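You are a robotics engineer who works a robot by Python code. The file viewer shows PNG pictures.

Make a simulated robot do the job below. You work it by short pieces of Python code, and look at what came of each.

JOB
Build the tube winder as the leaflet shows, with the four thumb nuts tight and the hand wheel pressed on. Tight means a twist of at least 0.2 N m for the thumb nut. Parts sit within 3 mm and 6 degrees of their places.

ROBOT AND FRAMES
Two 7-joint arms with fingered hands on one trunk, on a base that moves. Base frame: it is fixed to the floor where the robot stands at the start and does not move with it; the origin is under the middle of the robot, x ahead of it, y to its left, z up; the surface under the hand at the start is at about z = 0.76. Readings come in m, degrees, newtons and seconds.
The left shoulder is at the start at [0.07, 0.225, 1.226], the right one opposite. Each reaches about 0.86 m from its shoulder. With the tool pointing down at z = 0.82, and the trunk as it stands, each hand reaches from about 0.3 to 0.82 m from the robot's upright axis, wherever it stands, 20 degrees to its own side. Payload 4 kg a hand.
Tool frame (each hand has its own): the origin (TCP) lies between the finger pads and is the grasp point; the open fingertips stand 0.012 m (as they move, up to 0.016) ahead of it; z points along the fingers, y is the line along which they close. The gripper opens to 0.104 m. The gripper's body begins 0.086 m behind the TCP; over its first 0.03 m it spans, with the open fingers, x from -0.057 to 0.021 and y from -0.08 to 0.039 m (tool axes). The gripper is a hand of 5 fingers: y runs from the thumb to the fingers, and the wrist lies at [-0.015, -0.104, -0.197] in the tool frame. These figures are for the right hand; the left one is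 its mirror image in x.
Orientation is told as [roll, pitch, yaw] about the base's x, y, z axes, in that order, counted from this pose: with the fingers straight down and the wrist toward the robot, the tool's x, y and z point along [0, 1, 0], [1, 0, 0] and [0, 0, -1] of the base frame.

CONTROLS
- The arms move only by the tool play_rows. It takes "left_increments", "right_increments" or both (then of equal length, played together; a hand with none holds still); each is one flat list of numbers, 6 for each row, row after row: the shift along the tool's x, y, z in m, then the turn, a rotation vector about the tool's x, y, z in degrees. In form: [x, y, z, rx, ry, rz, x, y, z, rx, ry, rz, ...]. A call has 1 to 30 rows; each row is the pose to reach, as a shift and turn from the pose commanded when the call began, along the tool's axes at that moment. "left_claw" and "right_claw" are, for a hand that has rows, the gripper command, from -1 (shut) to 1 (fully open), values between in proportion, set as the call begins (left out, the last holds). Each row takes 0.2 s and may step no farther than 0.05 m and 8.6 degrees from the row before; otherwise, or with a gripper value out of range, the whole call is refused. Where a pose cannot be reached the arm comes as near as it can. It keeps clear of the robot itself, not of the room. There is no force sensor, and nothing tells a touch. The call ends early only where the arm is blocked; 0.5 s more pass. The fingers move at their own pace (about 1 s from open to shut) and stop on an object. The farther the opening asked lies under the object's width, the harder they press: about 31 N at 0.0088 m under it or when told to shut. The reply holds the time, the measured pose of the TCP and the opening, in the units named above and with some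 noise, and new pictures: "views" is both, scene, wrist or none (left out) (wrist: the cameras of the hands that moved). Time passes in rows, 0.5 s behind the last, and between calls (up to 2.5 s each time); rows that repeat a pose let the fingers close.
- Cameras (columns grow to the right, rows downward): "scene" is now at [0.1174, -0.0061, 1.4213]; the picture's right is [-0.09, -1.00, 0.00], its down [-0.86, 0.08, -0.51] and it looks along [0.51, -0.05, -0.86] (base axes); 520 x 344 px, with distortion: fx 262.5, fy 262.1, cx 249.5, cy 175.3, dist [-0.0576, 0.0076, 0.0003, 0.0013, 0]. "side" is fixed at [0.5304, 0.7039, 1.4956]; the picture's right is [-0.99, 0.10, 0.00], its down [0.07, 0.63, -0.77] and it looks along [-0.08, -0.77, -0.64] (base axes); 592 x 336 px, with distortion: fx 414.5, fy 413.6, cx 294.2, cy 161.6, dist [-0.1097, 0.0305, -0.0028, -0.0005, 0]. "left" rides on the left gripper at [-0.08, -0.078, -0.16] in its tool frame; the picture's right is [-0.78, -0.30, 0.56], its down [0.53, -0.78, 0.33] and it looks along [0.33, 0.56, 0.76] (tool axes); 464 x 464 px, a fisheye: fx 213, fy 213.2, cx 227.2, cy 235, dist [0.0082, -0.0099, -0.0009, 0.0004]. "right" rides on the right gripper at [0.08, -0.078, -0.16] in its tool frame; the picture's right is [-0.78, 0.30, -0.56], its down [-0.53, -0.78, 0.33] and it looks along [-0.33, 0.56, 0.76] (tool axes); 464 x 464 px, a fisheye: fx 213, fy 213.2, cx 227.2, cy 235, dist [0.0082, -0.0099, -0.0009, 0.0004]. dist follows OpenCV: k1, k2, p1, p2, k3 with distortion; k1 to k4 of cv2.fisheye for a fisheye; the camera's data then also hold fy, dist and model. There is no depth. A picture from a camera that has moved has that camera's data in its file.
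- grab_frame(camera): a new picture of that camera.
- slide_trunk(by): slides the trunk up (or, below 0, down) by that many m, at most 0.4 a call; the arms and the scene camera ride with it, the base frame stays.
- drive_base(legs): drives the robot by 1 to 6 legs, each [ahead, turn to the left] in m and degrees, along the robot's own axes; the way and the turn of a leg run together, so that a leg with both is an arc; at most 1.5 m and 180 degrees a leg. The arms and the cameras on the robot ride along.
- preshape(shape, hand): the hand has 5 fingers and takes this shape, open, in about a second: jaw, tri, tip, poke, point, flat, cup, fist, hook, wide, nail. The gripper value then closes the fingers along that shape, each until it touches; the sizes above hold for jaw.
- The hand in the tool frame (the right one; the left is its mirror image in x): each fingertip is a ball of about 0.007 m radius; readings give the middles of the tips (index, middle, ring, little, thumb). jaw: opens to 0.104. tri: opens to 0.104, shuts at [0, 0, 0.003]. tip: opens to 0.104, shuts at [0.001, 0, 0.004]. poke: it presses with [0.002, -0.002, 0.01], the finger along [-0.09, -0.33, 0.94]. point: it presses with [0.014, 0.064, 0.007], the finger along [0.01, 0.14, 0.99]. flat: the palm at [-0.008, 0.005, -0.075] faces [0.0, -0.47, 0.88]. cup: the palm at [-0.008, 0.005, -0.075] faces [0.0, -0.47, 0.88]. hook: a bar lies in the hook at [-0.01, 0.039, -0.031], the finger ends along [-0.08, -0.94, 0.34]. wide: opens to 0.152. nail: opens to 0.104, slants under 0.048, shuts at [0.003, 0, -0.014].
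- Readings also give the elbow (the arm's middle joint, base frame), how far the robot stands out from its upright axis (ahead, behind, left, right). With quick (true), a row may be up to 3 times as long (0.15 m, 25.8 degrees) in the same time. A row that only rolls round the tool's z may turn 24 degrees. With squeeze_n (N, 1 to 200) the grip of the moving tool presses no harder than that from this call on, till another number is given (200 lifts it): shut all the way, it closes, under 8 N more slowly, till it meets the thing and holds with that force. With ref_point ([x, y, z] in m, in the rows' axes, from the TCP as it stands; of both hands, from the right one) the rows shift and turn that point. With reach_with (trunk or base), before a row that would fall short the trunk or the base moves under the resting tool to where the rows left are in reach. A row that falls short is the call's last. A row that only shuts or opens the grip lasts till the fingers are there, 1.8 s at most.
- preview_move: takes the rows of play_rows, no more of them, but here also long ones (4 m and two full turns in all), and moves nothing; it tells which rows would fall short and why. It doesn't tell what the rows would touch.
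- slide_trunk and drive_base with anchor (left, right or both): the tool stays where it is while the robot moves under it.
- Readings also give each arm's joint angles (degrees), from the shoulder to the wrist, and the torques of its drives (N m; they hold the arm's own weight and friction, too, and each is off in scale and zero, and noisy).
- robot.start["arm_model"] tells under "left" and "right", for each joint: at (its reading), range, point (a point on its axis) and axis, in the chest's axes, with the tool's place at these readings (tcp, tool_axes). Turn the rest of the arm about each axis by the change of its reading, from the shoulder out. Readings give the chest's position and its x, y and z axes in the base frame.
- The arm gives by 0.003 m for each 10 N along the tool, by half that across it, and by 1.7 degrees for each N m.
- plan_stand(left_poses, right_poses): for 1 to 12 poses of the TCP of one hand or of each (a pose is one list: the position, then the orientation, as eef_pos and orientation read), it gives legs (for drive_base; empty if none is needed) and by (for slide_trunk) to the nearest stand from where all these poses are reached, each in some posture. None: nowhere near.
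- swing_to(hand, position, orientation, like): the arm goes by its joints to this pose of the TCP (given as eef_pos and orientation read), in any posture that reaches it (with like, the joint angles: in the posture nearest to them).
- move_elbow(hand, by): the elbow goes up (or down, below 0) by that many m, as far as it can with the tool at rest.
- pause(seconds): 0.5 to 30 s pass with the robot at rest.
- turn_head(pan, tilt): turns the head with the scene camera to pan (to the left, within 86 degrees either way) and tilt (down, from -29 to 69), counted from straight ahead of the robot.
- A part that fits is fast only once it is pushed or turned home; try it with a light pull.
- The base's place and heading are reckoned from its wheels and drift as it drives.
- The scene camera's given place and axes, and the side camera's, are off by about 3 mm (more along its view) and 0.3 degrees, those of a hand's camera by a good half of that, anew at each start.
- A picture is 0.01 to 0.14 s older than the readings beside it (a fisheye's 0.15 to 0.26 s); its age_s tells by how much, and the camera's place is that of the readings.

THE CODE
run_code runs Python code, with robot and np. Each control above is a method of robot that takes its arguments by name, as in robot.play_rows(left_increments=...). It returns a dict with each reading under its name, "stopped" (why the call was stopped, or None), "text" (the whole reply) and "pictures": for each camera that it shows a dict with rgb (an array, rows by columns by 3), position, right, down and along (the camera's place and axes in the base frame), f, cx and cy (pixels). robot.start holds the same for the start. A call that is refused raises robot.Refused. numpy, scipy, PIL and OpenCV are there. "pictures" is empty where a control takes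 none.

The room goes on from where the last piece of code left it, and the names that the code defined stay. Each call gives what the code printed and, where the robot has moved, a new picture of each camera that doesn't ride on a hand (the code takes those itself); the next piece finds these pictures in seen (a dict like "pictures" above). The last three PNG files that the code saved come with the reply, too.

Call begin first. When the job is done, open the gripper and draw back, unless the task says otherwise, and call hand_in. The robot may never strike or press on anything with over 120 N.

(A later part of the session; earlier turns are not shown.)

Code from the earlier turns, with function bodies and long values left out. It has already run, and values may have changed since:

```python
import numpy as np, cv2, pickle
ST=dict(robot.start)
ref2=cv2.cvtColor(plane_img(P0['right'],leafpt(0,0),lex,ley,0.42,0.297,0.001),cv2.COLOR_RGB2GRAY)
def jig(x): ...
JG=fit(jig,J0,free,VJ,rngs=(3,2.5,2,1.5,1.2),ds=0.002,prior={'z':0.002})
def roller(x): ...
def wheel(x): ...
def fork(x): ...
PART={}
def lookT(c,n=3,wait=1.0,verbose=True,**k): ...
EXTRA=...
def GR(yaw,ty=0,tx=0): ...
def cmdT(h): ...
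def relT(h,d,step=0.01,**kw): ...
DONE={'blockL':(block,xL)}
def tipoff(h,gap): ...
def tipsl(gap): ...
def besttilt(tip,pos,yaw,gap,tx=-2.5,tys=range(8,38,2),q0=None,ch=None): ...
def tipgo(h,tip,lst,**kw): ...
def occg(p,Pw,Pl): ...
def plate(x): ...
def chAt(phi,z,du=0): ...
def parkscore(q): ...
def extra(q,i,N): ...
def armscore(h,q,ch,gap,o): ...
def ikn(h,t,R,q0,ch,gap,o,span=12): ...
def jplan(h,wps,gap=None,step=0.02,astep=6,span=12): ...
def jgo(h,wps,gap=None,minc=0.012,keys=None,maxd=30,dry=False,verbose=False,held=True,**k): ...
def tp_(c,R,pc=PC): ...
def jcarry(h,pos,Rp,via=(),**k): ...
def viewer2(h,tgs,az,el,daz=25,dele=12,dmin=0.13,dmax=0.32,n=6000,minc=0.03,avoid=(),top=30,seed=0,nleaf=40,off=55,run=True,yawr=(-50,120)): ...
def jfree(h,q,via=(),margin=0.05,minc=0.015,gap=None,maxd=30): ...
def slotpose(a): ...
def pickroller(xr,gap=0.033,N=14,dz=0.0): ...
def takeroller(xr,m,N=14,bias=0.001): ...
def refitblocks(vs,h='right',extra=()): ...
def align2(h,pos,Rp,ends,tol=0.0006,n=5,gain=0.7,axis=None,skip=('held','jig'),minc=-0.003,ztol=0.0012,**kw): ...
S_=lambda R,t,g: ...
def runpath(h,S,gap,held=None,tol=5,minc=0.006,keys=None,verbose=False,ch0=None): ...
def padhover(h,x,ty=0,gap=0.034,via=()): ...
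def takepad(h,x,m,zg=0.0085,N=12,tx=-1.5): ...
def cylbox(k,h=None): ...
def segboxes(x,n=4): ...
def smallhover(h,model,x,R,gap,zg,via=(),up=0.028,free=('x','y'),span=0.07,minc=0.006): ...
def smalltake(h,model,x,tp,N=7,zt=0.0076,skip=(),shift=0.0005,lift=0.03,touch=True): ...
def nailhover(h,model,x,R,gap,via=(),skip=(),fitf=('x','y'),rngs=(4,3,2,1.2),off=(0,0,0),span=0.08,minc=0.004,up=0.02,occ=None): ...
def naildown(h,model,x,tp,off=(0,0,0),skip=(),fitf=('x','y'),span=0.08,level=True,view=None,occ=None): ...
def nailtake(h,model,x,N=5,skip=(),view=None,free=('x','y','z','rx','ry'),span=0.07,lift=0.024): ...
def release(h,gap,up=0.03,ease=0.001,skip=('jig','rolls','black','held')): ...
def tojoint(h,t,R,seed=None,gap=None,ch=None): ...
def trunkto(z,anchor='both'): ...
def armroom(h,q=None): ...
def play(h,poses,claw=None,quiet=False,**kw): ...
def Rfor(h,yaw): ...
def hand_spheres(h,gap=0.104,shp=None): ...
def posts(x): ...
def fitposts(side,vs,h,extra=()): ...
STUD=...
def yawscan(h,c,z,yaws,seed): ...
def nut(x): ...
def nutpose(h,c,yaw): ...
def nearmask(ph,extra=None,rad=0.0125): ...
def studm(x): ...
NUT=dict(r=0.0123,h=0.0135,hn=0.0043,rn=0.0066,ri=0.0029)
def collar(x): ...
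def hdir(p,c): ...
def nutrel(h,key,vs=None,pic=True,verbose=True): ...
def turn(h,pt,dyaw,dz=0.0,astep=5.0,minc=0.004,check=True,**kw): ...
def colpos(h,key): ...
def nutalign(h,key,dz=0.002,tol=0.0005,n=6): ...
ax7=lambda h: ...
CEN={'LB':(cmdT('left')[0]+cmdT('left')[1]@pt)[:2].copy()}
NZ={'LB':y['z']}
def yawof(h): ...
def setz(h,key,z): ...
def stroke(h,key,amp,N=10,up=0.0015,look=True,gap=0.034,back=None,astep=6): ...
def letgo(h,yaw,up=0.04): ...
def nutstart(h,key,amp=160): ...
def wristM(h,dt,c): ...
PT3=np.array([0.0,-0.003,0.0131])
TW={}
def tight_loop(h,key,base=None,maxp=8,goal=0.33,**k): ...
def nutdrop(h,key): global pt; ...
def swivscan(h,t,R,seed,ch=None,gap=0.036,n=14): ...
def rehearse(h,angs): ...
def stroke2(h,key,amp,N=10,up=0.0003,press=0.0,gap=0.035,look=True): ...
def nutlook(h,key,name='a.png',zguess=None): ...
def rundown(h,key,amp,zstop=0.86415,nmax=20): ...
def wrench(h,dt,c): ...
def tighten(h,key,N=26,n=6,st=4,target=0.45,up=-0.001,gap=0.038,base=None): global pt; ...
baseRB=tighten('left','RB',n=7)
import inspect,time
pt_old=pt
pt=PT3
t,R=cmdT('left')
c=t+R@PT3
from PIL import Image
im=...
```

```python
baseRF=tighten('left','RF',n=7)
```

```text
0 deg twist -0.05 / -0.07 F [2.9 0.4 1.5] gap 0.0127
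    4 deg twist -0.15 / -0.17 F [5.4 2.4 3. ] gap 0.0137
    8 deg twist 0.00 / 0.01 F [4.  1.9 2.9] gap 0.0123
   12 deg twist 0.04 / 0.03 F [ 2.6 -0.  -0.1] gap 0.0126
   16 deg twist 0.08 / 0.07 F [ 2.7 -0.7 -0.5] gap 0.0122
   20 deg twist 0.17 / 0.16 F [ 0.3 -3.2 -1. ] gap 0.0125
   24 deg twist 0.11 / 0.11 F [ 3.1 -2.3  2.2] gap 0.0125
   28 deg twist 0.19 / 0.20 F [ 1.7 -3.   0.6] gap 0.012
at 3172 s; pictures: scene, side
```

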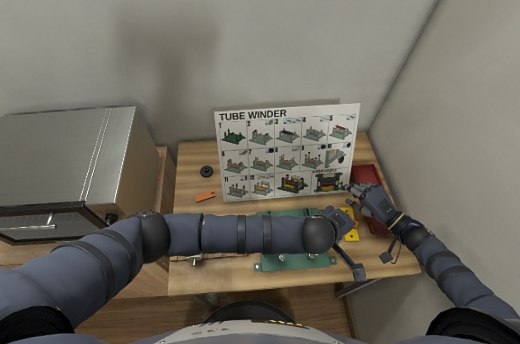

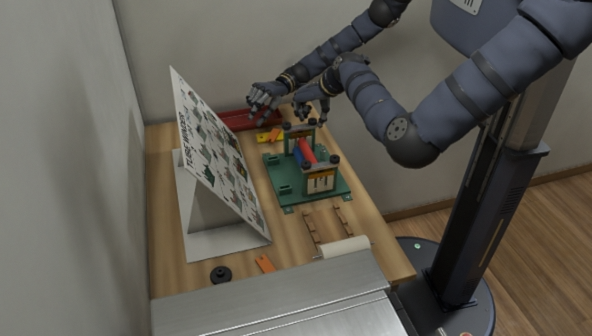

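```python
a0=robot.grab_frame(camera='right')['pictures']['right']['rgb']; b0=robot.grab_frame(camera='left')['pictures']['left']['rgb']
_=tighten('left','RF',n=7,base=baseRF)
a1=robot.grab_frame(camera='right')['pictures']['right']['rgb']; b1=robot.grab_frame(camera='left')['pictures']['left']['rgb']
_=tighten('left','RF',n=7,base=baseRF)
a2=robot.grab_frame(camera='right')['pictures']['right']['rgb']; b2=robot.grab_frame(camera='left')['pictures']['left']['rgb']
import cv2
top=np.hstack([cv2.resize(a[90:190,30:130],None,fx=4,fy=4,interpolation=cv2.INTER_CUBIC) for a in (a0,a1,a2)])
bot=np.hstack([cv2.resize(a[230:330,190:290],None,fx=4,fy=4,interpolation=cv2.INTER_CUBIC) for a in (b0,b1,b2)])
Image.fromarray(np.clip(np.vstack([top,bot]).astype(float)*1.8,0,255).astype(np.uint8)).save('v.png')
```

```text
0 deg twist -0.00 / -0.04 F [-1.5  1.1  0.1] gap 0.0135
    4 deg twist 0.02 / -0.04 F [-1.9 -1.5 -1.2] gap 0.0135
    8 deg twist 0.05 / 0.04 F [ 0.9 -1.3  1. ] gap 0.0108
   12 deg twist 0.13 / 0.12 F [ 0.3 -3.2 -0.5] gap 0.0121
   16 deg twist 0.27 / 0.29 F [-1.5 -0.6 -1.4] gap 0.0112
   20 deg twist 0.07 / 0.04 F [ 1.2  1.6 -0.2] gap 0.0118
   24 deg twist 0.05 / 0.07 F [ 2.7  1.1 -0.5] gap 0.0118
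   28 deg twist 0.09 / 0.07 F [2.1 1.9 0.4] gap 0.0125
    0 deg twist -0.08 / -0.11 F [-1.3  0.1  0.8] gap 0.0121
    4 deg twist 0.06 / 0.02 F [-3.4 -1.6  0.8] gap 0.0126
    8 deg twist 0.16 / 0.13 F [-4.2 -2.   0.4] gap 0.0128
   12 deg twist 0.19 / 0.17 F [-4.1 -0.7  0.6] gap 0.0127
   16 deg twist 0.19 / 0.22 F [-1.9 -0.4  1.9] gap 0.0129
   20 deg twist 0.06 / 0.02 F [ 0.1 -3.8 -0.6] gap 0.0121
   24 deg twist 0.18 / 0.17 F [-1.2 -3.1 -0.3] gap 0.0124
   28 deg twist 0.26 / 0.24 F [ 1.6 -0.5  2.6] gap 0.012
at 3222 s; pictures: scene, side, v.png
```

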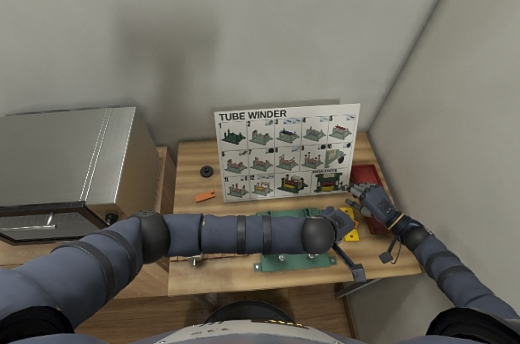

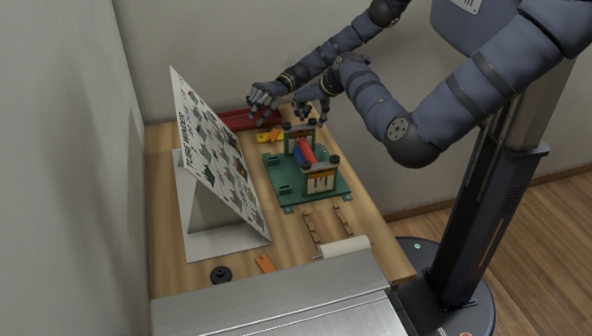

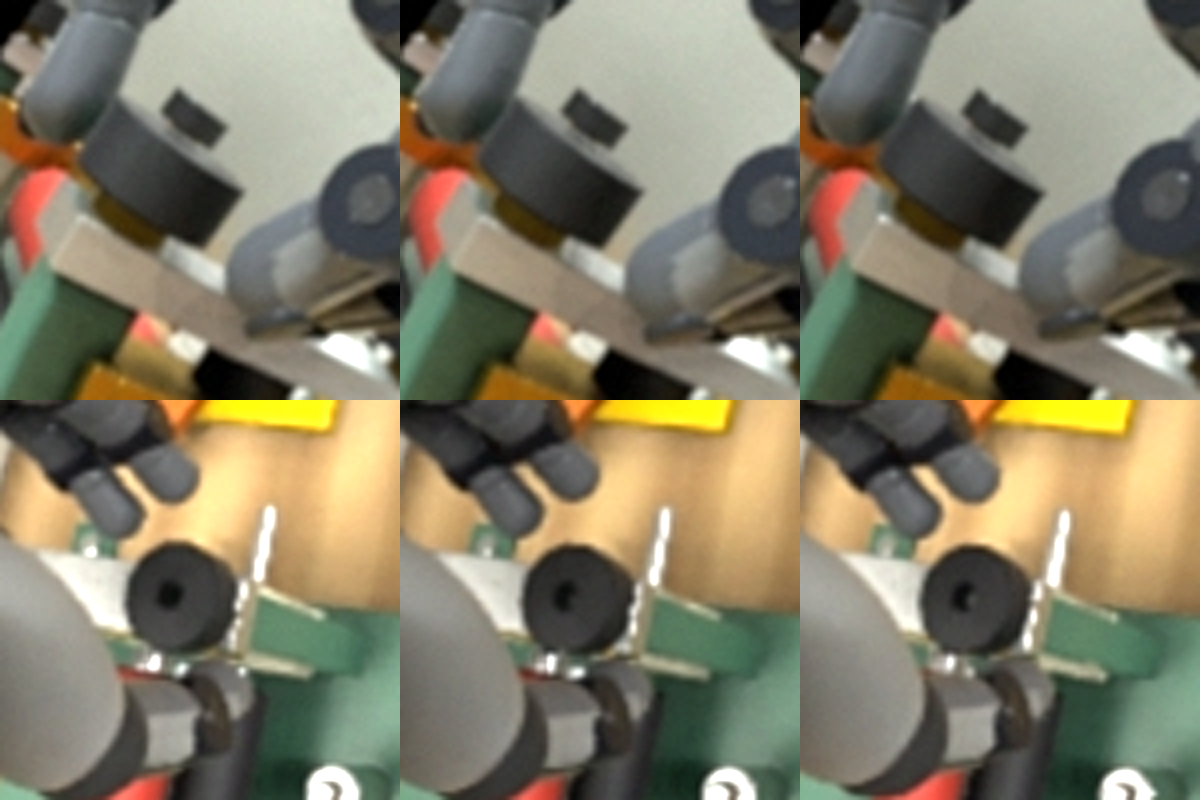

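```python
_=tighten('left','RF',N=31,n=7,base=baseRF)
```

```text
0 deg twist -0.07 / -0.11 F [3.8 3.3 1.6] gap 0.0099
    4 deg twist -0.03 / -0.06 F [9.3 5.5 2.6] gap 0.0077
at 3233 s; pictures: scene, side
```

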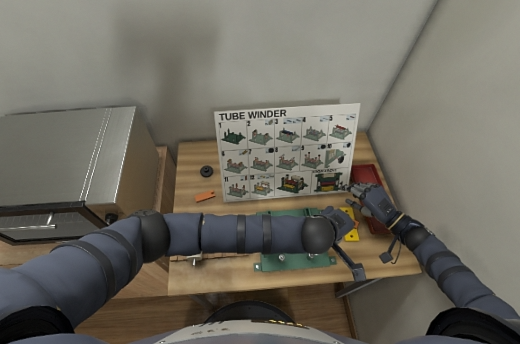

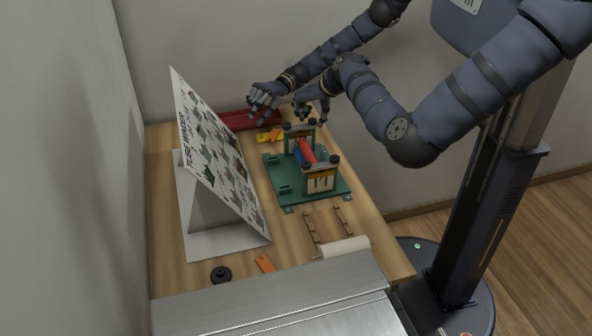

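```python
_=tighten('left','RF',N=26,n=7,base=baseRF)
print()
_=tighten('left','RF',N=26,n=7,base=baseRF)
```

```text
0 deg twist 0.00 / -0.03 F [-2.5  0.2  0.4] gap 0.0147
    4 deg twist -0.06 / -0.05 F [ 1.1 -2.  -0.4] gap 0.0136
    8 deg twist 0.03 / -0.05 F [-1.3 -1.   0. ] gap 0.0134
   12 deg twist 0.28 / 0.26 F [-4.5 -0.5  0.1] gap 0.0123
   16 deg twist 0.27 / 0.27 F [-4.8 -1.4  0.3] gap 0.0124
   20 deg twist 0.19 / 0.16 F [-1.9 -3.1 -1.2] gap 0.0127
   24 deg twist 0.28 / 0.27 F [ 1.1 -1.3  0.3] gap 0.0125
   28 deg twist 0.39 / 0.42 F [-2.4 -1.9  1.6] gap 0.0122

    0 deg twist -0.01 / -0.06 F [4.3 5.8 2.1] gap 0.0102
    4 deg twist -0.08 / -0.10 F [9.4 6.3 2.8] gap 0.0092
at 3270 s; pictures: scene, side
```

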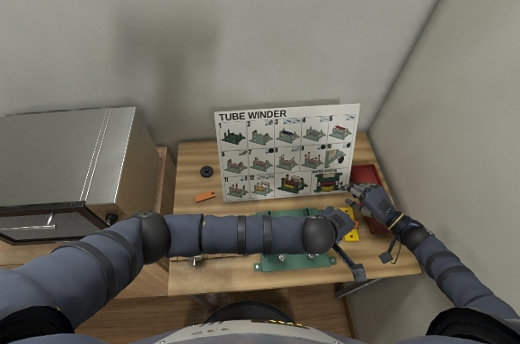

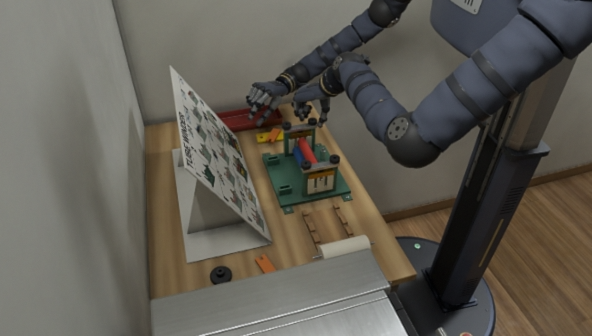

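```python
for i in range(4):
    _=tighten('left','RF',N=25,n=7,base=baseRF,target=0.33); print()
    if TW['RF'][-1].max()>=0.3: break
```

```text
0 deg twist 0.13 / 0.10 F [-1.7  0.4  1.1] gap 0.0127
    4 deg twist 0.05 / -0.02 F [ 3.3 -0.7 -0.2] gap 0.0127
    8 deg twist 0.07 / 0.09 F [ 4.  -1.3 -0.1] gap 0.0125
   12 deg twist -0.07 / -0.04 F [3.1 0.9 0.7] gap 0.012
   16 deg twist -0.07 / -0.08 F [-0.7  1.4 -0.5] gap 0.0126
   20 deg twist 0.03 / 0.02 F [-2.4 -1.1 -0.8] gap 0.0137
   24 deg twist 0.07 / 0.09 F [1.7 0.3 1.6] gap 0.013
   28 deg twist 0.12 / 0.10 F [ 1.7 -0.5  3. ] gap 0.0115

    0 deg twist 0.17 / 0.15 F [-3.4  0.4 -0.4] gap 0.0126
    4 deg twist 0.23 / 0.18 F [-3.4 -1.  -1.4] gap 0.0115
    8 deg twist 0.21 / 0.19 F [ 1.9 -1.  -0.6] gap 0.0116
   12 deg twist 0.05 / 0.09 F [ 3.4 -4.  -0.4] gap 0.0107
   16 deg twist 0.01 / 0.04 F [-2.  -2.  -0.7] gap 0.0129
   20 deg twist 0.06 / 0.02 F [-2.1 -1.6 -1.5] gap 0.0118
   24 deg twist 0.13 / 0.13 F [-0.5 -1.4 -0.6] gap 0.012
   28 deg twist 0.24 / 0.20 F [-1.6 -2.9 -1.1] gap 0.0105

    0 deg twist 0.01 / -0.03 F [2.2 2.5 1.3] gap 0.0132
    4 deg twist -0.15 / -0.18 F [8.6 4.6 2.4] gap 0.0117

    0 deg twist 0.06 / 0.05 F [-3.2  0.2  0.7] gap 0.0136
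    4 deg twist 0.05 / 0.03 F [-2.7 -2.6  0.9] gap 0.0132
    8 deg twist 0.04 / -0.00 F [-4.   0.4  1.9] gap 0.0127
   12 deg twist 0.16 / 0.17 F [-2.6 -0.6  1.3] gap 0.0126
   16 deg twist 0.20 / 0.21 F [-4.2 -0.8  1. ] gap 0.012
   20 deg twist 0.18 / 0.18 F [-2.2 -2.3  0.9] gap 0.0133
   24 deg twist 0.13 / 0.17 F [-0.6 -1.4  1.8] gap 0.0131
   28 deg twist 0.25 / 0.27 F [ 0.5 -2.9  2.1] gap 0.0132
at 3356 s; pictures: scene, side
```

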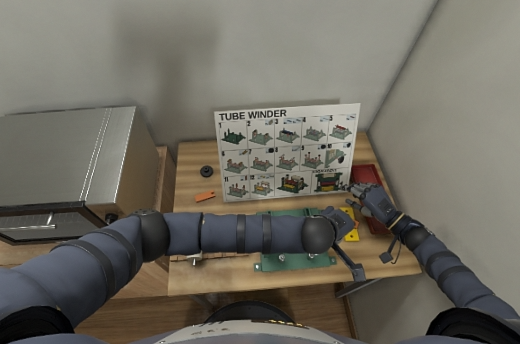

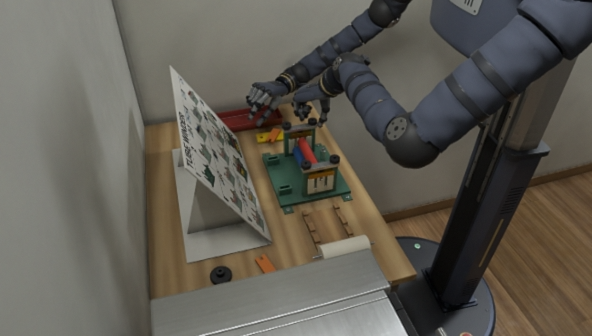

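```python
def avgf(cam,n=12):
    return np.mean([robot.grab_frame(camera=cam)['pictures'][cam]['rgb'].astype(float) for i in range(n)],0)
A0=avgf('right',16); B0=avgf('left',16)
def enh(a,box,lo,hi,k=10):
    g=a[box[1]:box[3],box[0]:box[2]].mean(2); g=np.clip((g-lo)/(hi-lo),0,1)*255
    return cv2.resize(g,None,fx=k,fy=k,interpolation=cv2.INTER_CUBIC).clip(0,255).astype(np.uint8)
Image.fromarray(np.hstack([enh(A0,(40,105,100,165),10,70),enh(B0,(205,250,265,310),10,60)])).save('v.png')
```

```text
at 3356 s; pictures: v.png
```

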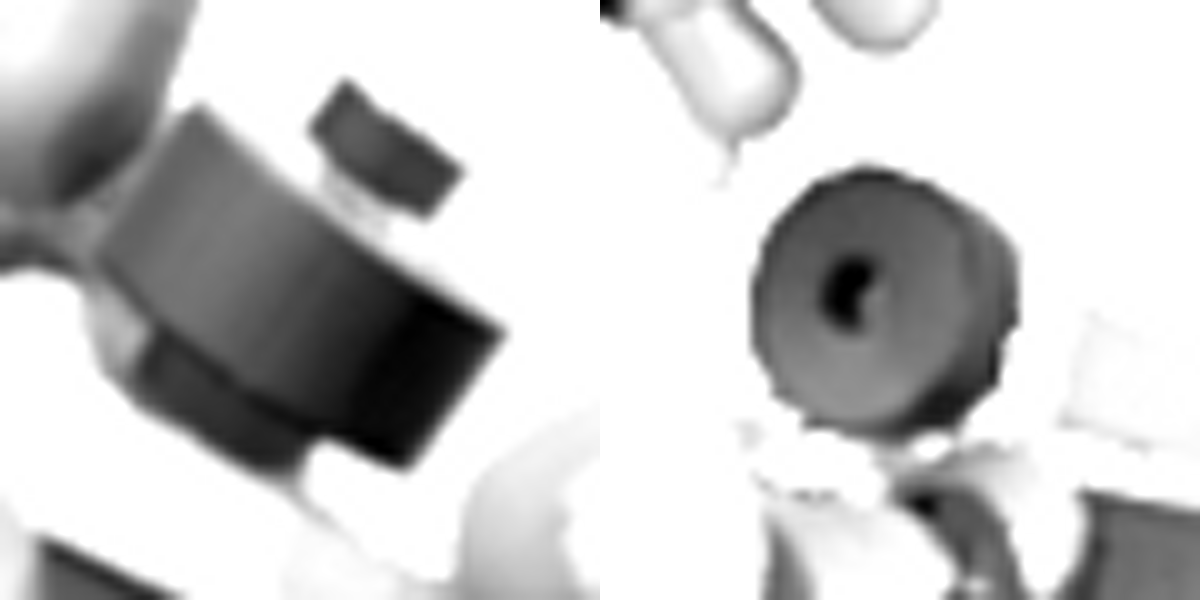

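```python
relT('left',[0,0,0.03],minc=-0.01,skip=('jig',))
q=tojoint('right',*tp_([0.44,-0.42,0.97],GR(20,0,-20)),seed=[-20,30,7,117,50,-45,-20]); print(q)
jfree('right',q)
```

```text
left pos [ 0.3865 -0.2243  0.9077] ori [ -0.6  -2.  -45.7] err mm [-1.4 -2.1  1.5] deg [-0.6  0.3 -0.3] gap 0.0384 q [40.4, -3.0, -89.4, 90.7, 13.4, -64.3, 47.0] elb [0.2924, 0.1757, 1.098] t 3357.1
  near: {'jig': 0.016}
right ik 0.0 [-10.  14.  30. 113.  58. -70. -47.] {'rwall': 38}
[ -9.6517  13.5348  29.7811 113.2166  58.2447 -69.6007 -46.6977]
path clearance mm {'rwall': (25, 0), 'leaf': (40, 4), 'arm': (37, 5)}
right at [ 0.439 -0.42   0.973] [  0. -20.  20.] q [-11.0, 15.3, 28.7, 113.3, 59.3, -67.4, -45.5] chest 1.3487 {}
at 3362 s; pictures: scene, side
```

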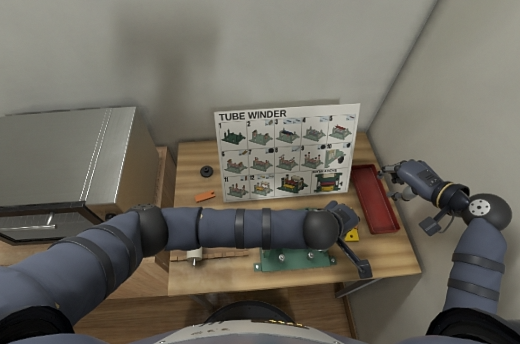

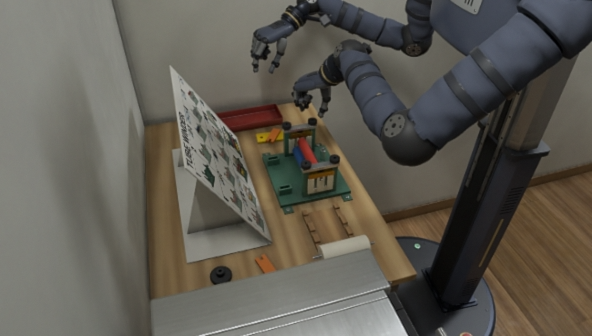

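```python
turn('left',PT3,-76-yawof('left'))
print(ST['left_joint angles'], ST['left_elbow'] if 'left_elbow' in ST else '')
baseRF2=tighten('left','RF',N=26,n=7)
print()
_=tighten('left','RF',N=26,n=7,base=baseRF2)
```

```text
[48.9, -0.8, -93.6, 88.1, 33.4, -50.5, 26.0] [0.3249, 0.1916, 1.1303]
    0 deg twist 0.06 / -0.05 F [-0.4 -3.1 -1. ] gap 0.0093
    4 deg twist 0.22 / 0.07 F [-2.3 -1.2 -0.1] gap 0.0089
    8 deg twist 0.34 / 0.22 F [-1.5 -1.2 -0.2] gap 0.0094
   12 deg twist 0.43 / 0.32 F [-1.   2.4 -2.1] gap 0.0094
   16 deg twist 0.40 / 0.32 F [ 1.4 -0.7 -1.4] gap 0.0093
   20 deg twist 0.45 / 0.39 F [ 0.7 -0.7 -0.8] gap 0.0094
   24 deg twist 0.46 / 0.43 F [ 2.8 -1.7 -0.6] gap 0.0094
   28 deg twist 0.46 / 0.44 F [ 0.9  1.5 -3.2] gap 0.0094

    0 deg twist 0.01 / -0.10 F [ 2.4 -1.8  0.7] gap 0.0091
    4 deg twist -0.02 / -0.04 F [11.2 -1.4  3.3] gap 0.0095
at 3422 s; pictures: scene, side
```

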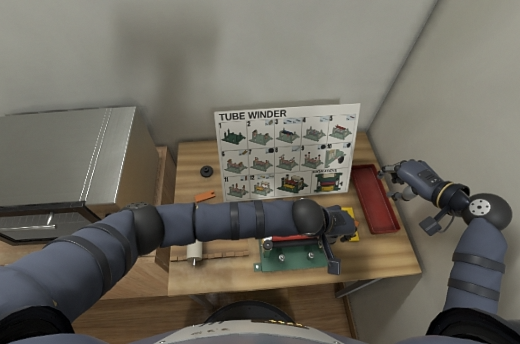

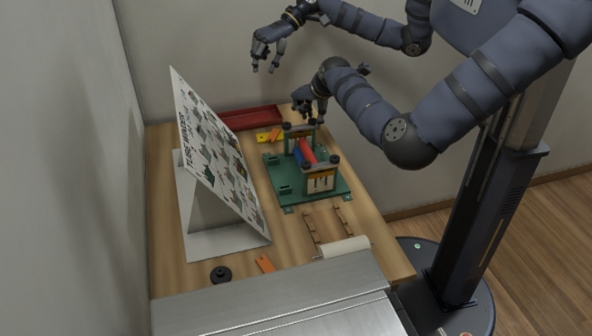

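```python
def overnut(key,yaw=-76):
    relT('left',[0,0,0.9-(cmdT('left')[0]+cmdT('left')[1]@PT3)[2]],minc=-0.01,skip=('jig',),quiet=True)
    t,R=cmdT('left'); c=t+R@PT3
    relT('left',np.r_[CEN[key]-c[:2],0],minc=0.008)
    if abs(yaw-yawof('left'))>0.5: turn('left',PT3,yaw-yawof('left'))
def goodpass(key,base=None,tries=3,want=0.33):
    for i in range(tries):
        base=tighten('left',key,N=26,n=7,base=base); print()
        if TW[key][-1].max()>=want: break
    return base
overnut('RB')
baseRB2=goodpass('RB')
```

```text
left pos [ 0.4592 -0.2123  0.9151] ori [ -0.6  -1.9 -66.6] err mm [ 1.1 -1.7  1.9] deg [-0.3  0.5 -0.2] gap 0.0389 q [49.0, -1.5, -84.5, 78.1, 43.3, -48.6, 9.4] elb [0.3277, 0.1874, 1.1388] t 3425.0
  near: {'jig': 0.026}
    0 deg twist 0.09 / 0.12 F [ 0.  -0.5 -1. ] gap 0.0077
    4 deg twist 0.09 / 0.15 F [ 4.2  1.  -2. ] gap 0.0097
    8 deg twist 0.15 / 0.17 F [ 3.5  1.3 -0.8] gap 0.0088
   12 deg twist 0.15 / 0.17 F [ 5.5 -1.2 -0.8] gap 0.0093
   16 deg twist 0.18 / 0.22 F [ 2.8 -1.7 -1.4] gap 0.0096
   20 deg twist 0.24 / 0.26 F [ 2.8 -1.7 -1.1] gap 0.0091
   24 deg twist 0.25 / 0.25 F [1.9 0.1 2.2] gap 0.0092
   28 deg twist 0.27 / 0.30 F [ 2.9 -0.4  3.2] gap 0.0093

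    0 deg twist -0.04 / -0.01 F [ 1.2  1.1 -0.5] gap 0.0076
    4 deg twist 0.01 / 0.09 F [ 7.   0.6 -0.3] gap 0.0093
    8 deg twist 0.05 / 0.08 F [ 4.5  0.7 -0.3] gap 0.0075
   12 deg twist 0.13 / 0.17 F [ 3.7  0.1 -0.2] gap 0.0081
   16 deg twist 0.28 / 0.33 F [-0.3 -0.3  2.2] gap 0.0083
   20 deg twist 0.31 / 0.33 F [ 0.6 -0.9  4.4] gap 0.0087
   24 deg twist 0.31 / 0.33 F [ 2.3 -1.9  2.9] gap 0.0088
   28 deg twist 0.37 / 0.43 F [ 0.2 -2.9  2.5] gap 0.0088
at 3499 s; pictures: scene, side
```

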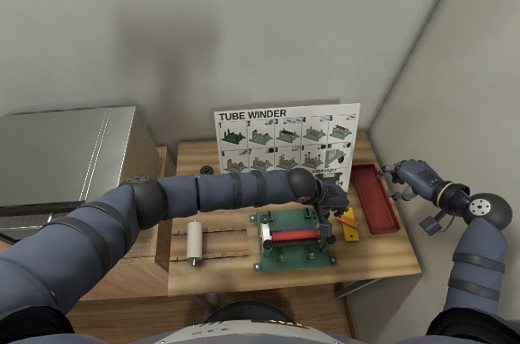

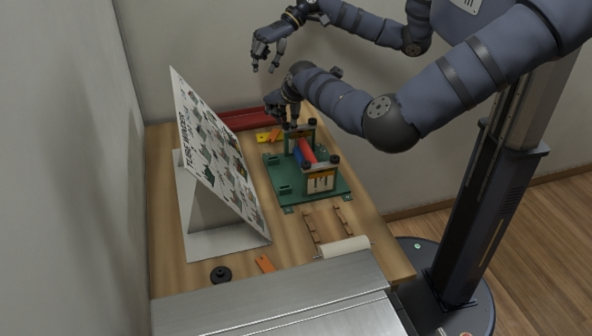

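```python
overnut('LB')
print(yawof('left'))
lookT('left')
baseLB2=goodpass('LB')
```

```text
left pos [ 0.4308 -0.0464  0.9128] ori [ -0.5  -2.  -67. ] err mm [ 0.4 -1.1 -0.4] deg [-0.4  0.4 -0.6] gap 0.0389 q [50.9, 27.6, -88.6, 103.6, 47.0, -43.5, 9.0] elb [0.2995, 0.3491, 1.1593] t 3503.7
  near: {'jig': 0.024}
-75.99999999999999
loc left 55 med 0.055 d [0.59 0.47 0.9 ] [-0.04 -0.06  0.04] tool-cmd(T) mm [ 0.45 -1.9  -1.25] [-0.32  0.4  -0.5 ]
    0 deg twist -0.01 / 0.06 F [2.4 0.2 0.8] gap 0.0115
    4 deg twist 0.15 / 0.15 F [-3.7 -1.5  0.1] gap 0.0101
    8 deg twist 0.13 / 0.12 F [-6.6 13.5  0.9] gap 0.0003

    0 deg twist -0.00 / 0.04 F [2.3 0.1 0.6] gap 0.0121
    4 deg twist 0.03 / 0.04 F [ 3.4 -0.2  0.1] gap 0.0105
    8 deg twist 0.16 / 0.19 F [3.9 1.4 1.8] gap 0.0105
   12 deg twist 0.20 / 0.20 F [ 5.4 -2.1 -0.1] gap 0.0103
   16 deg twist 0.20 / 0.23 F [ 3.6 -2.4 -1.2] gap 0.0106
   20 deg twist 0.31 / 0.30 F [ 2.1 -0.1 -1.2] gap 0.0097
   24 deg twist 0.44 / 0.44 F [ 2.5 -0.9 -1. ] gap 0.0098
   28 deg twist 0.14 / 0.18 F [ 9.6 -4.2 -1.2] gap 0.0063
at 3565 s; pictures: scene, side
```

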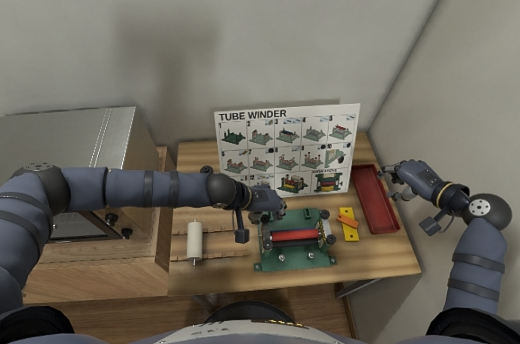

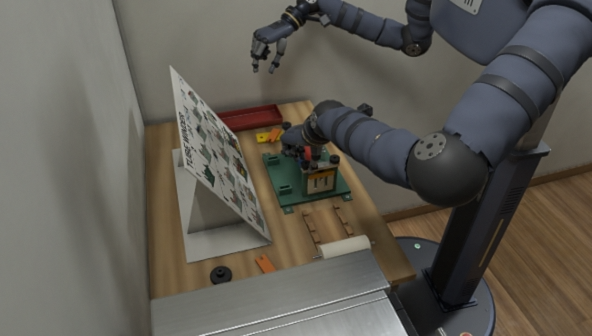

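```python
overnut('LF')
print(yawof('left'))
lookT('left')
baseLF2=goodpass('LF')
```

```text
left pos [ 0.3593 -0.0575  0.9133] ori [ -0.5  -2.  -67. ] err mm [-0.1  0.   0.1] deg [-0.4  0.4 -0.6] gap 0.0378 q [51.4, 28.6, -97.4, 114.4, 31.9, -46.0, 26.8] elb [0.297, 0.3543, 1.1579] t 3567.9
  near: {'jig': 0.026}
-76.0
loc left 43 med 0.05 d [ 0.33 -0.34  0.65] [ 0.   -0.08  0.07] tool-cmd(T) mm [ 1.06 -0.23 -1.24] [-0.29  0.35 -0.55]
    0 deg twist -0.19 / -0.21 F [2.8 2.2 0.6] gap 0.0108
    4 deg twist 0.14 / 0.12 F [ 1.1 -3.1 -1.1] gap 0.0091
    8 deg twist 0.10 / 0.14 F [ 0.7 -2.8  1.4] gap 0.0102
   12 deg twist -0.02 / 0.02 F [3.  0.3 3.4] gap 0.0102
   16 deg twist 0.02 / -0.01 F [2.7 0.5 3. ] gap 0.0098
   20 deg twist 0.09 / 0.07 F [ 1.9 -1.2  2.6] gap 0.0096
   24 deg twist 0.13 / 0.10 F [ 1.3 -0.4  3.5] gap 0.0097
   28 deg twist 0.28 / 0.28 F [ 4.2 -3.   0.5] gap 0.0094

    0 deg twist -0.13 / -0.10 F [ 5.4 -1.7  2.8] gap 0.0098
    4 deg twist -0.24 / -0.21 F [2.9 0.3 3.4] gap 0.0098
    8 deg twist -0.13 / -0.12 F [1.  2.9 0.8] gap 0.0104
   12 deg twist -0.13 / -0.12 F [3.8 0.2 3.3] gap 0.0105
   16 deg twist -0.02 / -0.04 F [ 2.2 -0.9  2.7] gap 0.0115
   20 deg twist -0.02 / -0.01 F [ 2.3 -0.9  3.2] gap 0.0108
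   24 deg twist 0.23 / 0.22 F [ 2.  -2.5  3.3] gap 0.0108
   28 deg twist 0.11 / 0.13 F [ 3.8 -3.4  2.2] gap 0.0103

    0 deg twist 0.05 / 0.06 F [-2.7  1.7 -0.2] gap 0.0113
    4 deg twist -0.06 / -0.08 F [-1.7 -1.3 -1. ] gap 0.0108
    8 deg twist 0.06 / 0.05 F [-1.  -3.  -0.7] gap 0.01
   12 deg twist 0.03 / 0.03 F [ 3.1 -1.6 -0.1] gap 0.0105
   16 deg twist 0.08 / 0.08 F [ 3.  -1.   0.6] gap 0.0102
   20 deg twist 0.06 / 0.06 F [ 3.  -0.1  0.9] gap 0.0102
   24 deg twist 0.21 / 0.21 F [-0.3  2.3  2.3] gap 0.0101
   28 deg twist 0.30 / 0.30 F [1.2 0.  3. ] gap 0.0107
at 3668 s; pictures: scene, side
```

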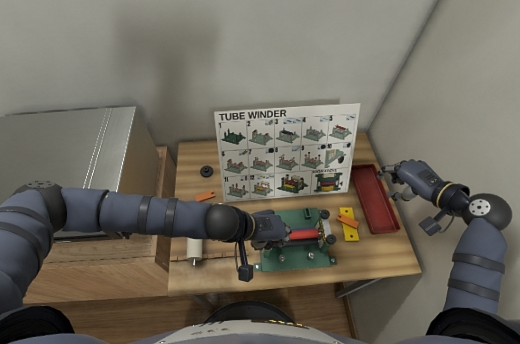

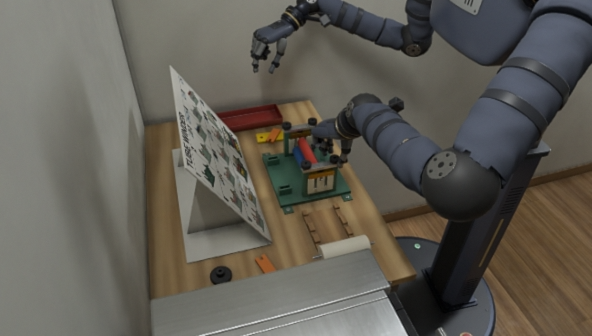

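```python
for i in range(3):
    baseLF2=tighten('left','LF',N=26,n=7,up=0.0005,base=None if i==0 else baseLF2); print()
    if TW['LF'][-1].max()>=0.35 : break
```

```text
0 deg twist -0.09 / -0.07 F [1.9 0.8 0.9] gap 0.0108
    4 deg twist -0.00 / 0.00 F [ 3.1 -2.5  0.1] gap 0.0094
    8 deg twist 0.23 / 0.21 F [-3.5  3.2  1.7] gap 0.0105
   12 deg twist 0.12 / 0.13 F [-1.9  0.6  3. ] gap 0.0101
   16 deg twist 0.14 / 0.15 F [-4.3 -1.6  0.8] gap 0.01
   20 deg twist 0.19 / 0.18 F [-3.   0.3  1.7] gap 0.0107
   24 deg twist 0.28 / 0.28 F [-1.3  2.6  2. ] gap 0.0014

    0 deg twist -0.06 / -0.03 F [ 2.7 -1.8 -0.2] gap 0.0101
    4 deg twist -0.07 / -0.06 F [ 1.2 -0.5  1.1] gap 0.0108
    8 deg twist -0.02 / -0.00 F [ 2.3 -1.8  0.2] gap 0.0101
   12 deg twist 0.12 / 0.11 F [-1.5 -0.5 -0.1] gap 0.0097
   16 deg twist 0.26 / 0.25 F [-2.2 -0.1 -0.6] gap 0.01
   20 deg twist 0.22 / 0.21 F [ 2.2 -0.1  0.5] gap 0.0095
   24 deg twist 0.35 / 0.36 F [ 3.2 -0.7  0.2] gap 0.0104
   28 deg twist 0.29 / 0.29 F [ 2.7 -1.7  0.2] gap 0.0099
at 3738 s; pictures: scene, side
```

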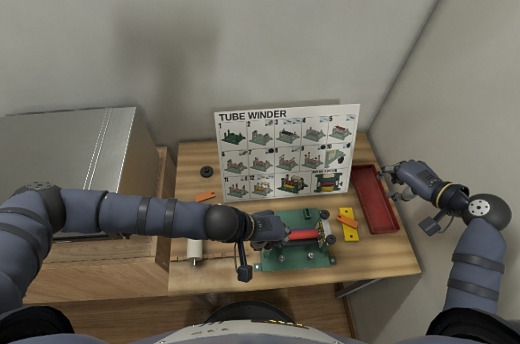

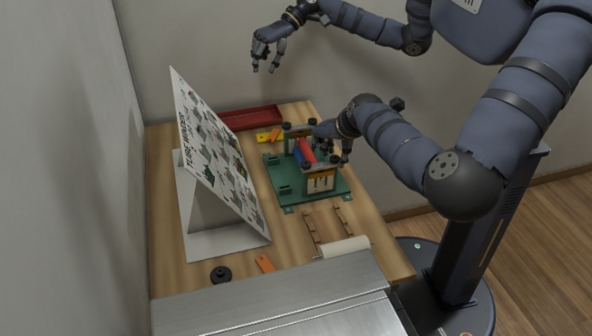

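```python
relT('left',[0,0,0.045],minc=-0.01,skip=('jig',))
pt=pt_old
import os
print(os.getcwd(),sorted(os.listdir('.')))
print(DONE.keys()); print(DONE['nutLF']); print(NUT)
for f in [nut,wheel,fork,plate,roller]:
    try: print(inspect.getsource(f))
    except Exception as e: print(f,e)
print(PART)
```

```text
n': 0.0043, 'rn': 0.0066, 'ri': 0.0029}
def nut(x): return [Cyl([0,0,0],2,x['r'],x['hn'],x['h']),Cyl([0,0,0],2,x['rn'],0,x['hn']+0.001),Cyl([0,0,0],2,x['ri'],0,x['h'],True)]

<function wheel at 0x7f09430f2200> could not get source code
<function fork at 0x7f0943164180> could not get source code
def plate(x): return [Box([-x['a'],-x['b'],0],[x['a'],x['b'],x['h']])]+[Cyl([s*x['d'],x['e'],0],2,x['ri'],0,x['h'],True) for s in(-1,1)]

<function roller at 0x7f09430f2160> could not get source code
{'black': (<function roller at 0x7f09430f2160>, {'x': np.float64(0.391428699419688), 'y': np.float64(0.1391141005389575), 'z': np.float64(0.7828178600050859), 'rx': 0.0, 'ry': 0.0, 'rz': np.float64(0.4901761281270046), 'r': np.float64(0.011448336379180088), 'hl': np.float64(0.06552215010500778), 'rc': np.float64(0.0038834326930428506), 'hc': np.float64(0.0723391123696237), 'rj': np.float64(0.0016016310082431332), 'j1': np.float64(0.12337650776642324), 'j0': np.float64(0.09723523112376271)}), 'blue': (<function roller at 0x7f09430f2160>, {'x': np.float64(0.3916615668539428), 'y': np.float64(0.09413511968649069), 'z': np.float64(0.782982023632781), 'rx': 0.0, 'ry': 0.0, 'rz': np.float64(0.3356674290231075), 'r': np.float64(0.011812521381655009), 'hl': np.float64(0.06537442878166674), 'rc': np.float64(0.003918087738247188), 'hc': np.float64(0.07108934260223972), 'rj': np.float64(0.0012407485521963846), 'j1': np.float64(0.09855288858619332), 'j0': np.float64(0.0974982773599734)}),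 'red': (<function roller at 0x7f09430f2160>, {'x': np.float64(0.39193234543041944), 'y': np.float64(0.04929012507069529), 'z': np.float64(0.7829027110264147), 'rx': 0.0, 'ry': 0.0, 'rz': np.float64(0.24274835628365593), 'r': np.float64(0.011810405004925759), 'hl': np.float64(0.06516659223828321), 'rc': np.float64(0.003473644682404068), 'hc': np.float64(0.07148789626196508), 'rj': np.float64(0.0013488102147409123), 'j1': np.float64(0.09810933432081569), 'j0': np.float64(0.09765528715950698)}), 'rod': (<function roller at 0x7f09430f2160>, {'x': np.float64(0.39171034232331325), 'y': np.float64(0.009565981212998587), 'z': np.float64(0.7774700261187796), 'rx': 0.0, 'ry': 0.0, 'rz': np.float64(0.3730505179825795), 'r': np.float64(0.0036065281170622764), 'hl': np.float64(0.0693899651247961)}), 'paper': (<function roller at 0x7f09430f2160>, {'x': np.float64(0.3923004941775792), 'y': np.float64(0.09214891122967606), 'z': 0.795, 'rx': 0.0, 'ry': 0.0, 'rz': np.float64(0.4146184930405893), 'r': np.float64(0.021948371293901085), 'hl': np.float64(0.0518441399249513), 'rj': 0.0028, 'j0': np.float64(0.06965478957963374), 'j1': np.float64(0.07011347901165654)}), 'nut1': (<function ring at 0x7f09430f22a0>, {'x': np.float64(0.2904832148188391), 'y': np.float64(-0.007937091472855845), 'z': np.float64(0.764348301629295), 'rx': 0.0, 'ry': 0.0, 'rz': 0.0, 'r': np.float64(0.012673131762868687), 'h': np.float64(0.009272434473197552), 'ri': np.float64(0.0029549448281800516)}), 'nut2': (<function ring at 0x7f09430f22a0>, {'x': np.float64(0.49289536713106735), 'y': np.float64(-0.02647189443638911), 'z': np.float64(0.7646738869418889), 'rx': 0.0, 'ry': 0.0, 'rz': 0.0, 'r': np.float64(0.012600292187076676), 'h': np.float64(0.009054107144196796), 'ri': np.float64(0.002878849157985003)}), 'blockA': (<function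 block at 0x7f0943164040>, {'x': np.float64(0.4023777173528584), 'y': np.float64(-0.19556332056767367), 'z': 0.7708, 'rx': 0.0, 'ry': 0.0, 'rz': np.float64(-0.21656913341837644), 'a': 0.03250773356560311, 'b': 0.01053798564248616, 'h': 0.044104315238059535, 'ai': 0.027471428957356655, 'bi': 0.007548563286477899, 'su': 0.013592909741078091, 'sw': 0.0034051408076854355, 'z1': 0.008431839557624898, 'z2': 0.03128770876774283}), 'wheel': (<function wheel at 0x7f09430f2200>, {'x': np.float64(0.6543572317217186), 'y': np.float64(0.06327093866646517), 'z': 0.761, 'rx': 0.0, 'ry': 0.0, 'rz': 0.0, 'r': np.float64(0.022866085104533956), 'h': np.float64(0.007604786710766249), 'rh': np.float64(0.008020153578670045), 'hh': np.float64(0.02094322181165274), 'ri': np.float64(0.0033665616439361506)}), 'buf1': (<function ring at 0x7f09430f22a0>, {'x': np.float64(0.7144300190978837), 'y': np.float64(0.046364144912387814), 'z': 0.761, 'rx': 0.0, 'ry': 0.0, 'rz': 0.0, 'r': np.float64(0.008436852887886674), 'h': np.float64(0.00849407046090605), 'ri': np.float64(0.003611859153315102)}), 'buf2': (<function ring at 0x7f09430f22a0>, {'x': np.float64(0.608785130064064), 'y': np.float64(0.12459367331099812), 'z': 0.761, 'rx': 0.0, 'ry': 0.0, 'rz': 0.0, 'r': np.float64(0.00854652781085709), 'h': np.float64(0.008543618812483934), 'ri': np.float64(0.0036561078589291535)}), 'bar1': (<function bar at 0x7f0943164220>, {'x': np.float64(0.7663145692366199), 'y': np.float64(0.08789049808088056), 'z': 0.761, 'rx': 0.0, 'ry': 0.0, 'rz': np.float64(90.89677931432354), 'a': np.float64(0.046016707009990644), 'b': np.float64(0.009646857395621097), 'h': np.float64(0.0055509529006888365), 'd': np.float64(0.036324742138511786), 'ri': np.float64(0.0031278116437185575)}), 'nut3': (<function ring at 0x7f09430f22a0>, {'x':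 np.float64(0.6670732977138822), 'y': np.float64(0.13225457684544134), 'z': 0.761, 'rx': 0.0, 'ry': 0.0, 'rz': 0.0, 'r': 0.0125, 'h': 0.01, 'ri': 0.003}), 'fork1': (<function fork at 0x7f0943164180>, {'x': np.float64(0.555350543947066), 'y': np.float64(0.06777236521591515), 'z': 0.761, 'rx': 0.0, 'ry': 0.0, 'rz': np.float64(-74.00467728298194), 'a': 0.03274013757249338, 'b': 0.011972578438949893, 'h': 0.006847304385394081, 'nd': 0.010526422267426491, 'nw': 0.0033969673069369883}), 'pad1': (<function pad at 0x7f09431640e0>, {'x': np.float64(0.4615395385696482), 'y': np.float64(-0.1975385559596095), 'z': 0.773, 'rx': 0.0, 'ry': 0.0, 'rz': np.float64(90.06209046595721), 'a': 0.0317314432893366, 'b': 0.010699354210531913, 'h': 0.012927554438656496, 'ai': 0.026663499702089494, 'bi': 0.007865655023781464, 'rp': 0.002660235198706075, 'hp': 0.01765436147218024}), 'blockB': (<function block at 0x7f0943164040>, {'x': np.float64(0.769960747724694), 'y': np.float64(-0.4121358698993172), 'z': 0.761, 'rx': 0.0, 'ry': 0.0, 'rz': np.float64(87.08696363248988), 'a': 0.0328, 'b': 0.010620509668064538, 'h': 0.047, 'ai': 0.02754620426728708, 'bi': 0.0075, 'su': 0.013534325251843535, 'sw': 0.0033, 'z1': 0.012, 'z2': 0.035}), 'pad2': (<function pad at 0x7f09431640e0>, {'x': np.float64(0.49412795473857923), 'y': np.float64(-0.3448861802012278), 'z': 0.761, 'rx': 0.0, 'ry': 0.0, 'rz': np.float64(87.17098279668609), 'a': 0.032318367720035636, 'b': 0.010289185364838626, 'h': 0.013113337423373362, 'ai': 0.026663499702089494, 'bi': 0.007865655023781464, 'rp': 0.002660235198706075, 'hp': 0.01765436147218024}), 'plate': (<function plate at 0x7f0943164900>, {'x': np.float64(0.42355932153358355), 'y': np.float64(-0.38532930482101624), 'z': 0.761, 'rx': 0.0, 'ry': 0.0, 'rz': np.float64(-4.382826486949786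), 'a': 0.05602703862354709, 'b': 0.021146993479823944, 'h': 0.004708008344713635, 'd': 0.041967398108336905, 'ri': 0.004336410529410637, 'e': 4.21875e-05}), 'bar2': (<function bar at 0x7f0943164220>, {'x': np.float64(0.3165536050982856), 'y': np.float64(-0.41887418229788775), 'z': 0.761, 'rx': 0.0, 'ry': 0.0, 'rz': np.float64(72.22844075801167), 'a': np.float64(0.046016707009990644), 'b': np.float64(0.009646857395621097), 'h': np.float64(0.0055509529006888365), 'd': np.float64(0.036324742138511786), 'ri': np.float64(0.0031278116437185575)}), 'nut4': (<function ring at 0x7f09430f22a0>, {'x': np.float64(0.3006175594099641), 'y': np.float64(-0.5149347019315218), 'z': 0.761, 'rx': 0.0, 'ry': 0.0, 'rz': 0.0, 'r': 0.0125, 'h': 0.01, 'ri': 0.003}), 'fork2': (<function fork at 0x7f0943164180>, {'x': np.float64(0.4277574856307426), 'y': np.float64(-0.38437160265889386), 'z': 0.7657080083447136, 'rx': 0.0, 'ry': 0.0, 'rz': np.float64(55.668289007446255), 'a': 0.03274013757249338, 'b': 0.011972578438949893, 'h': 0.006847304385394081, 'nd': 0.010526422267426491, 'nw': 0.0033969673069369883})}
at 3740 s; pictures: scene, side
```

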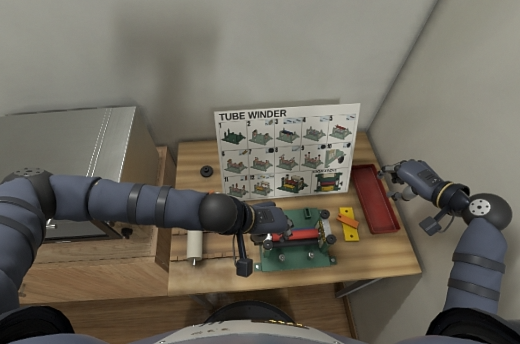

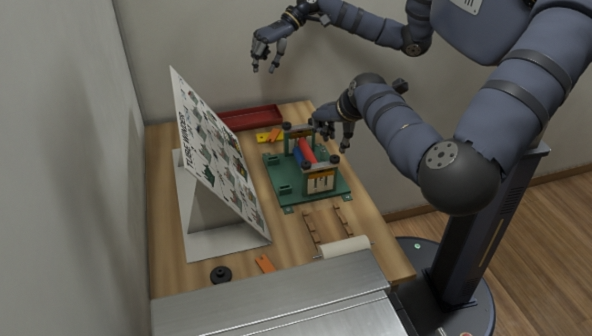

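```python
for k in('RF','RB'):
    DONE['nut'+k]=(DONE['nutLF'][0],dict(DONE['nutLF'][1],x=STUD[k][0],y=STUD[k][1],z=0.864))
ITEMS=[(jig,JG)]+list(DONE.values())
for i,(lo,hi) in enumerate(EXTRA['jig']):
    if abs(hi[2]-0.882)<1e-6: EXTRA['jig'][i]=(lo,[hi[0],hi[1],0.878])
print(os.getcwd()); print([f for f in sorted(os.listdir('.'))])
print({k:{a:round(float(b),4) for a,b in v[1].items()} for k,v in DONE.items() if k in('black','red','blue','nutRF')})
print({a:round(float(b),4) for a,b in JG.items()})
```

```text
/workdir/runs/start0
['.link', '.mark', '.new', '.shown', 'a.png', 'b.png', 'c.png', 'left.png', 'lib.py', 'lib10.py', 'lib11.py', 'lib12.py', 'lib13.py', 'lib14.py', 'lib2.py', 'lib3.py', 'lib4.py', 'lib5.py', 'lib6.py', 'lib7.py', 'lib8.py', 'lib9.py', 'now.json', 'pics', 'printed.txt', 'right.png', 'scene.png', 'v.png']
Traceback (most recent call last):
  File "code348", line 7, in <module>
    print({k:{a:round(float(b),4) for a,b in v[1].items()} for k,v in DONE.items() if k in('black','red','blue','nutRF')})
                      ~~~~~^^^
TypeError: only length-1 arrays can be converted to Python scalars
at 3740 s; pictures: none, as the robot has not moved
```

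```python
def sx(x): return {a:(np.round(b,4).tolist() if np.size(b)<=3 else '..') for a,b in x.items()}
for k in('black','red','blue','nutRF'): print(k,sx(DONE[k][1]))
print(sx(JG))
import types
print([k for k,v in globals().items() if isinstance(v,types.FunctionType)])
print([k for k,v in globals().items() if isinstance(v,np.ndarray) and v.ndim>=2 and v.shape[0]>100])
print(os.listdir('pics')[:10],len(os.listdir('pics')))
```

```text
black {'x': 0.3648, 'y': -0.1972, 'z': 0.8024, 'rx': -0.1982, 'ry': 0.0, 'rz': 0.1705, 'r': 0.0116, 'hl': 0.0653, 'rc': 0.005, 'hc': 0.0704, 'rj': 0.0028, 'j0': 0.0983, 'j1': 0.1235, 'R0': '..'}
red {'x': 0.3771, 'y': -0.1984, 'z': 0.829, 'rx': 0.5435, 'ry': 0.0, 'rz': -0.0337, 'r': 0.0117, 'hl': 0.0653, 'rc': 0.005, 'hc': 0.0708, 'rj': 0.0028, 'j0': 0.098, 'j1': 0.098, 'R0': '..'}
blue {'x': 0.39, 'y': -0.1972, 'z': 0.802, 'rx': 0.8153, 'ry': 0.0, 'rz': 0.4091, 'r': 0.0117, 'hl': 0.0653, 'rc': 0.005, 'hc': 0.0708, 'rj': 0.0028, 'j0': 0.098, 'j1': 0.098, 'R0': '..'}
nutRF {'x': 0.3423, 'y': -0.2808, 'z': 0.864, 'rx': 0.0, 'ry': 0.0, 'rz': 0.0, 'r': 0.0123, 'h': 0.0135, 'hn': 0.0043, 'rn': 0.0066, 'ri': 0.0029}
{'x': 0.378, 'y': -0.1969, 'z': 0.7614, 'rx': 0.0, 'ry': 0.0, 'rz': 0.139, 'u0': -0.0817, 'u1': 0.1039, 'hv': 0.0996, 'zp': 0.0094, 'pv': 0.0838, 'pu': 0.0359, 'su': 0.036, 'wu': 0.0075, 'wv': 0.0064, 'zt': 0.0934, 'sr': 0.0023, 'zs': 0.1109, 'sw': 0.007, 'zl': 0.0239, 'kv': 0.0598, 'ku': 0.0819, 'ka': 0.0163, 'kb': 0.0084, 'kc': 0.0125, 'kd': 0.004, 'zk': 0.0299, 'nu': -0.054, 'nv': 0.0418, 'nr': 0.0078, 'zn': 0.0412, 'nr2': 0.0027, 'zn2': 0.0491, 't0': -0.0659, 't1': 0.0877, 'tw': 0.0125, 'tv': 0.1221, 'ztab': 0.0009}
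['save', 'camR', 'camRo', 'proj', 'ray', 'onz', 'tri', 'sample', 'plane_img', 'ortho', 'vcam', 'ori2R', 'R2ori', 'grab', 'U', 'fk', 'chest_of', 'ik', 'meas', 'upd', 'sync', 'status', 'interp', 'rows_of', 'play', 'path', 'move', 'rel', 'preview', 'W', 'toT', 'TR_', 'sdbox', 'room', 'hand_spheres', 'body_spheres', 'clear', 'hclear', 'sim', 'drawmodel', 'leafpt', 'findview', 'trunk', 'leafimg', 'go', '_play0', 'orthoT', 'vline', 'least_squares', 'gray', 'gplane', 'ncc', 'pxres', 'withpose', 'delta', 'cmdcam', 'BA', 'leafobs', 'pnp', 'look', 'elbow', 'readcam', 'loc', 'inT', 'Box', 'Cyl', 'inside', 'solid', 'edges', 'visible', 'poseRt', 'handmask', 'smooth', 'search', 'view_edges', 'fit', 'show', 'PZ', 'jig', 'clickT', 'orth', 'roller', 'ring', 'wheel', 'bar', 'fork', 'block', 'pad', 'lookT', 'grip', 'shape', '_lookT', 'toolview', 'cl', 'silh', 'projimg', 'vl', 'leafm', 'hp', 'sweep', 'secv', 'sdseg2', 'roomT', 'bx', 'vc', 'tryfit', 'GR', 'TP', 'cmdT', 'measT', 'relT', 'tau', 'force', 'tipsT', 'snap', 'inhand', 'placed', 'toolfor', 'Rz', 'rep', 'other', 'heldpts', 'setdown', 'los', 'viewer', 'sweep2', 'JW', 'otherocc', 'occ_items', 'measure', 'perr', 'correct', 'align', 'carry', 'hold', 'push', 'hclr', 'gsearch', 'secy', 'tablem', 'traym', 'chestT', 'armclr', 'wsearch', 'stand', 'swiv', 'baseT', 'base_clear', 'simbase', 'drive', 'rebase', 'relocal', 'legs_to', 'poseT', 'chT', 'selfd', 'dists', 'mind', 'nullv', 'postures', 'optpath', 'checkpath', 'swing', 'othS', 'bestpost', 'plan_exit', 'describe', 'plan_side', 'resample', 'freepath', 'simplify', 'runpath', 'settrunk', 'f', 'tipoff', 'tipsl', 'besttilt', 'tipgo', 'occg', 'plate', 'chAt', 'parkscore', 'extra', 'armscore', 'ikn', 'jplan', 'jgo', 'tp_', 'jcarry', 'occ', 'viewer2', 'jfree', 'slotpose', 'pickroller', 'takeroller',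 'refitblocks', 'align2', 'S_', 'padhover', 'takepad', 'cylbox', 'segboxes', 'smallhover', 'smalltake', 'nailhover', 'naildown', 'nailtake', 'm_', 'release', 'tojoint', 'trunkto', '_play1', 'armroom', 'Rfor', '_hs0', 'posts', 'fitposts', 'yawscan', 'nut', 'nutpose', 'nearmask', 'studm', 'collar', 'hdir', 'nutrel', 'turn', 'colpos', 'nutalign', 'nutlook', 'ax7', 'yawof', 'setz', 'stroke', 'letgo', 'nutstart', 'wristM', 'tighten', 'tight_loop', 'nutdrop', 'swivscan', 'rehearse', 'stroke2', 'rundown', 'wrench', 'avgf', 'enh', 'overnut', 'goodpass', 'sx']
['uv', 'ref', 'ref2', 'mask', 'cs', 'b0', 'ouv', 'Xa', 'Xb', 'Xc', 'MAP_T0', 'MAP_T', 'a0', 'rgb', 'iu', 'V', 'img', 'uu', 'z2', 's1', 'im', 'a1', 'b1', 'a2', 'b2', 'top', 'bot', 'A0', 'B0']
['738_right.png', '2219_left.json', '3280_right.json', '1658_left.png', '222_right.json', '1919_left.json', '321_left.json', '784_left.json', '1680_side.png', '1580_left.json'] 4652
at 3740 s; pictures: none, as the robot has not moved
```

```python
for k in ['ref','ref2','mask','img','im']: print(k,globals()[k].shape,globals()[k].dtype)
Image.fromarray(np.clip(ref2,0,255).astype(np.uint8)).save('v.png')
```

```text
ref (297, 420) uint8
ref2 (297, 420) uint8
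mask (297, 420) uint8
img (500, 1000, 3) uint8
im (464, 928, 3) uint8
at 3740 s; pictures: v.png
```

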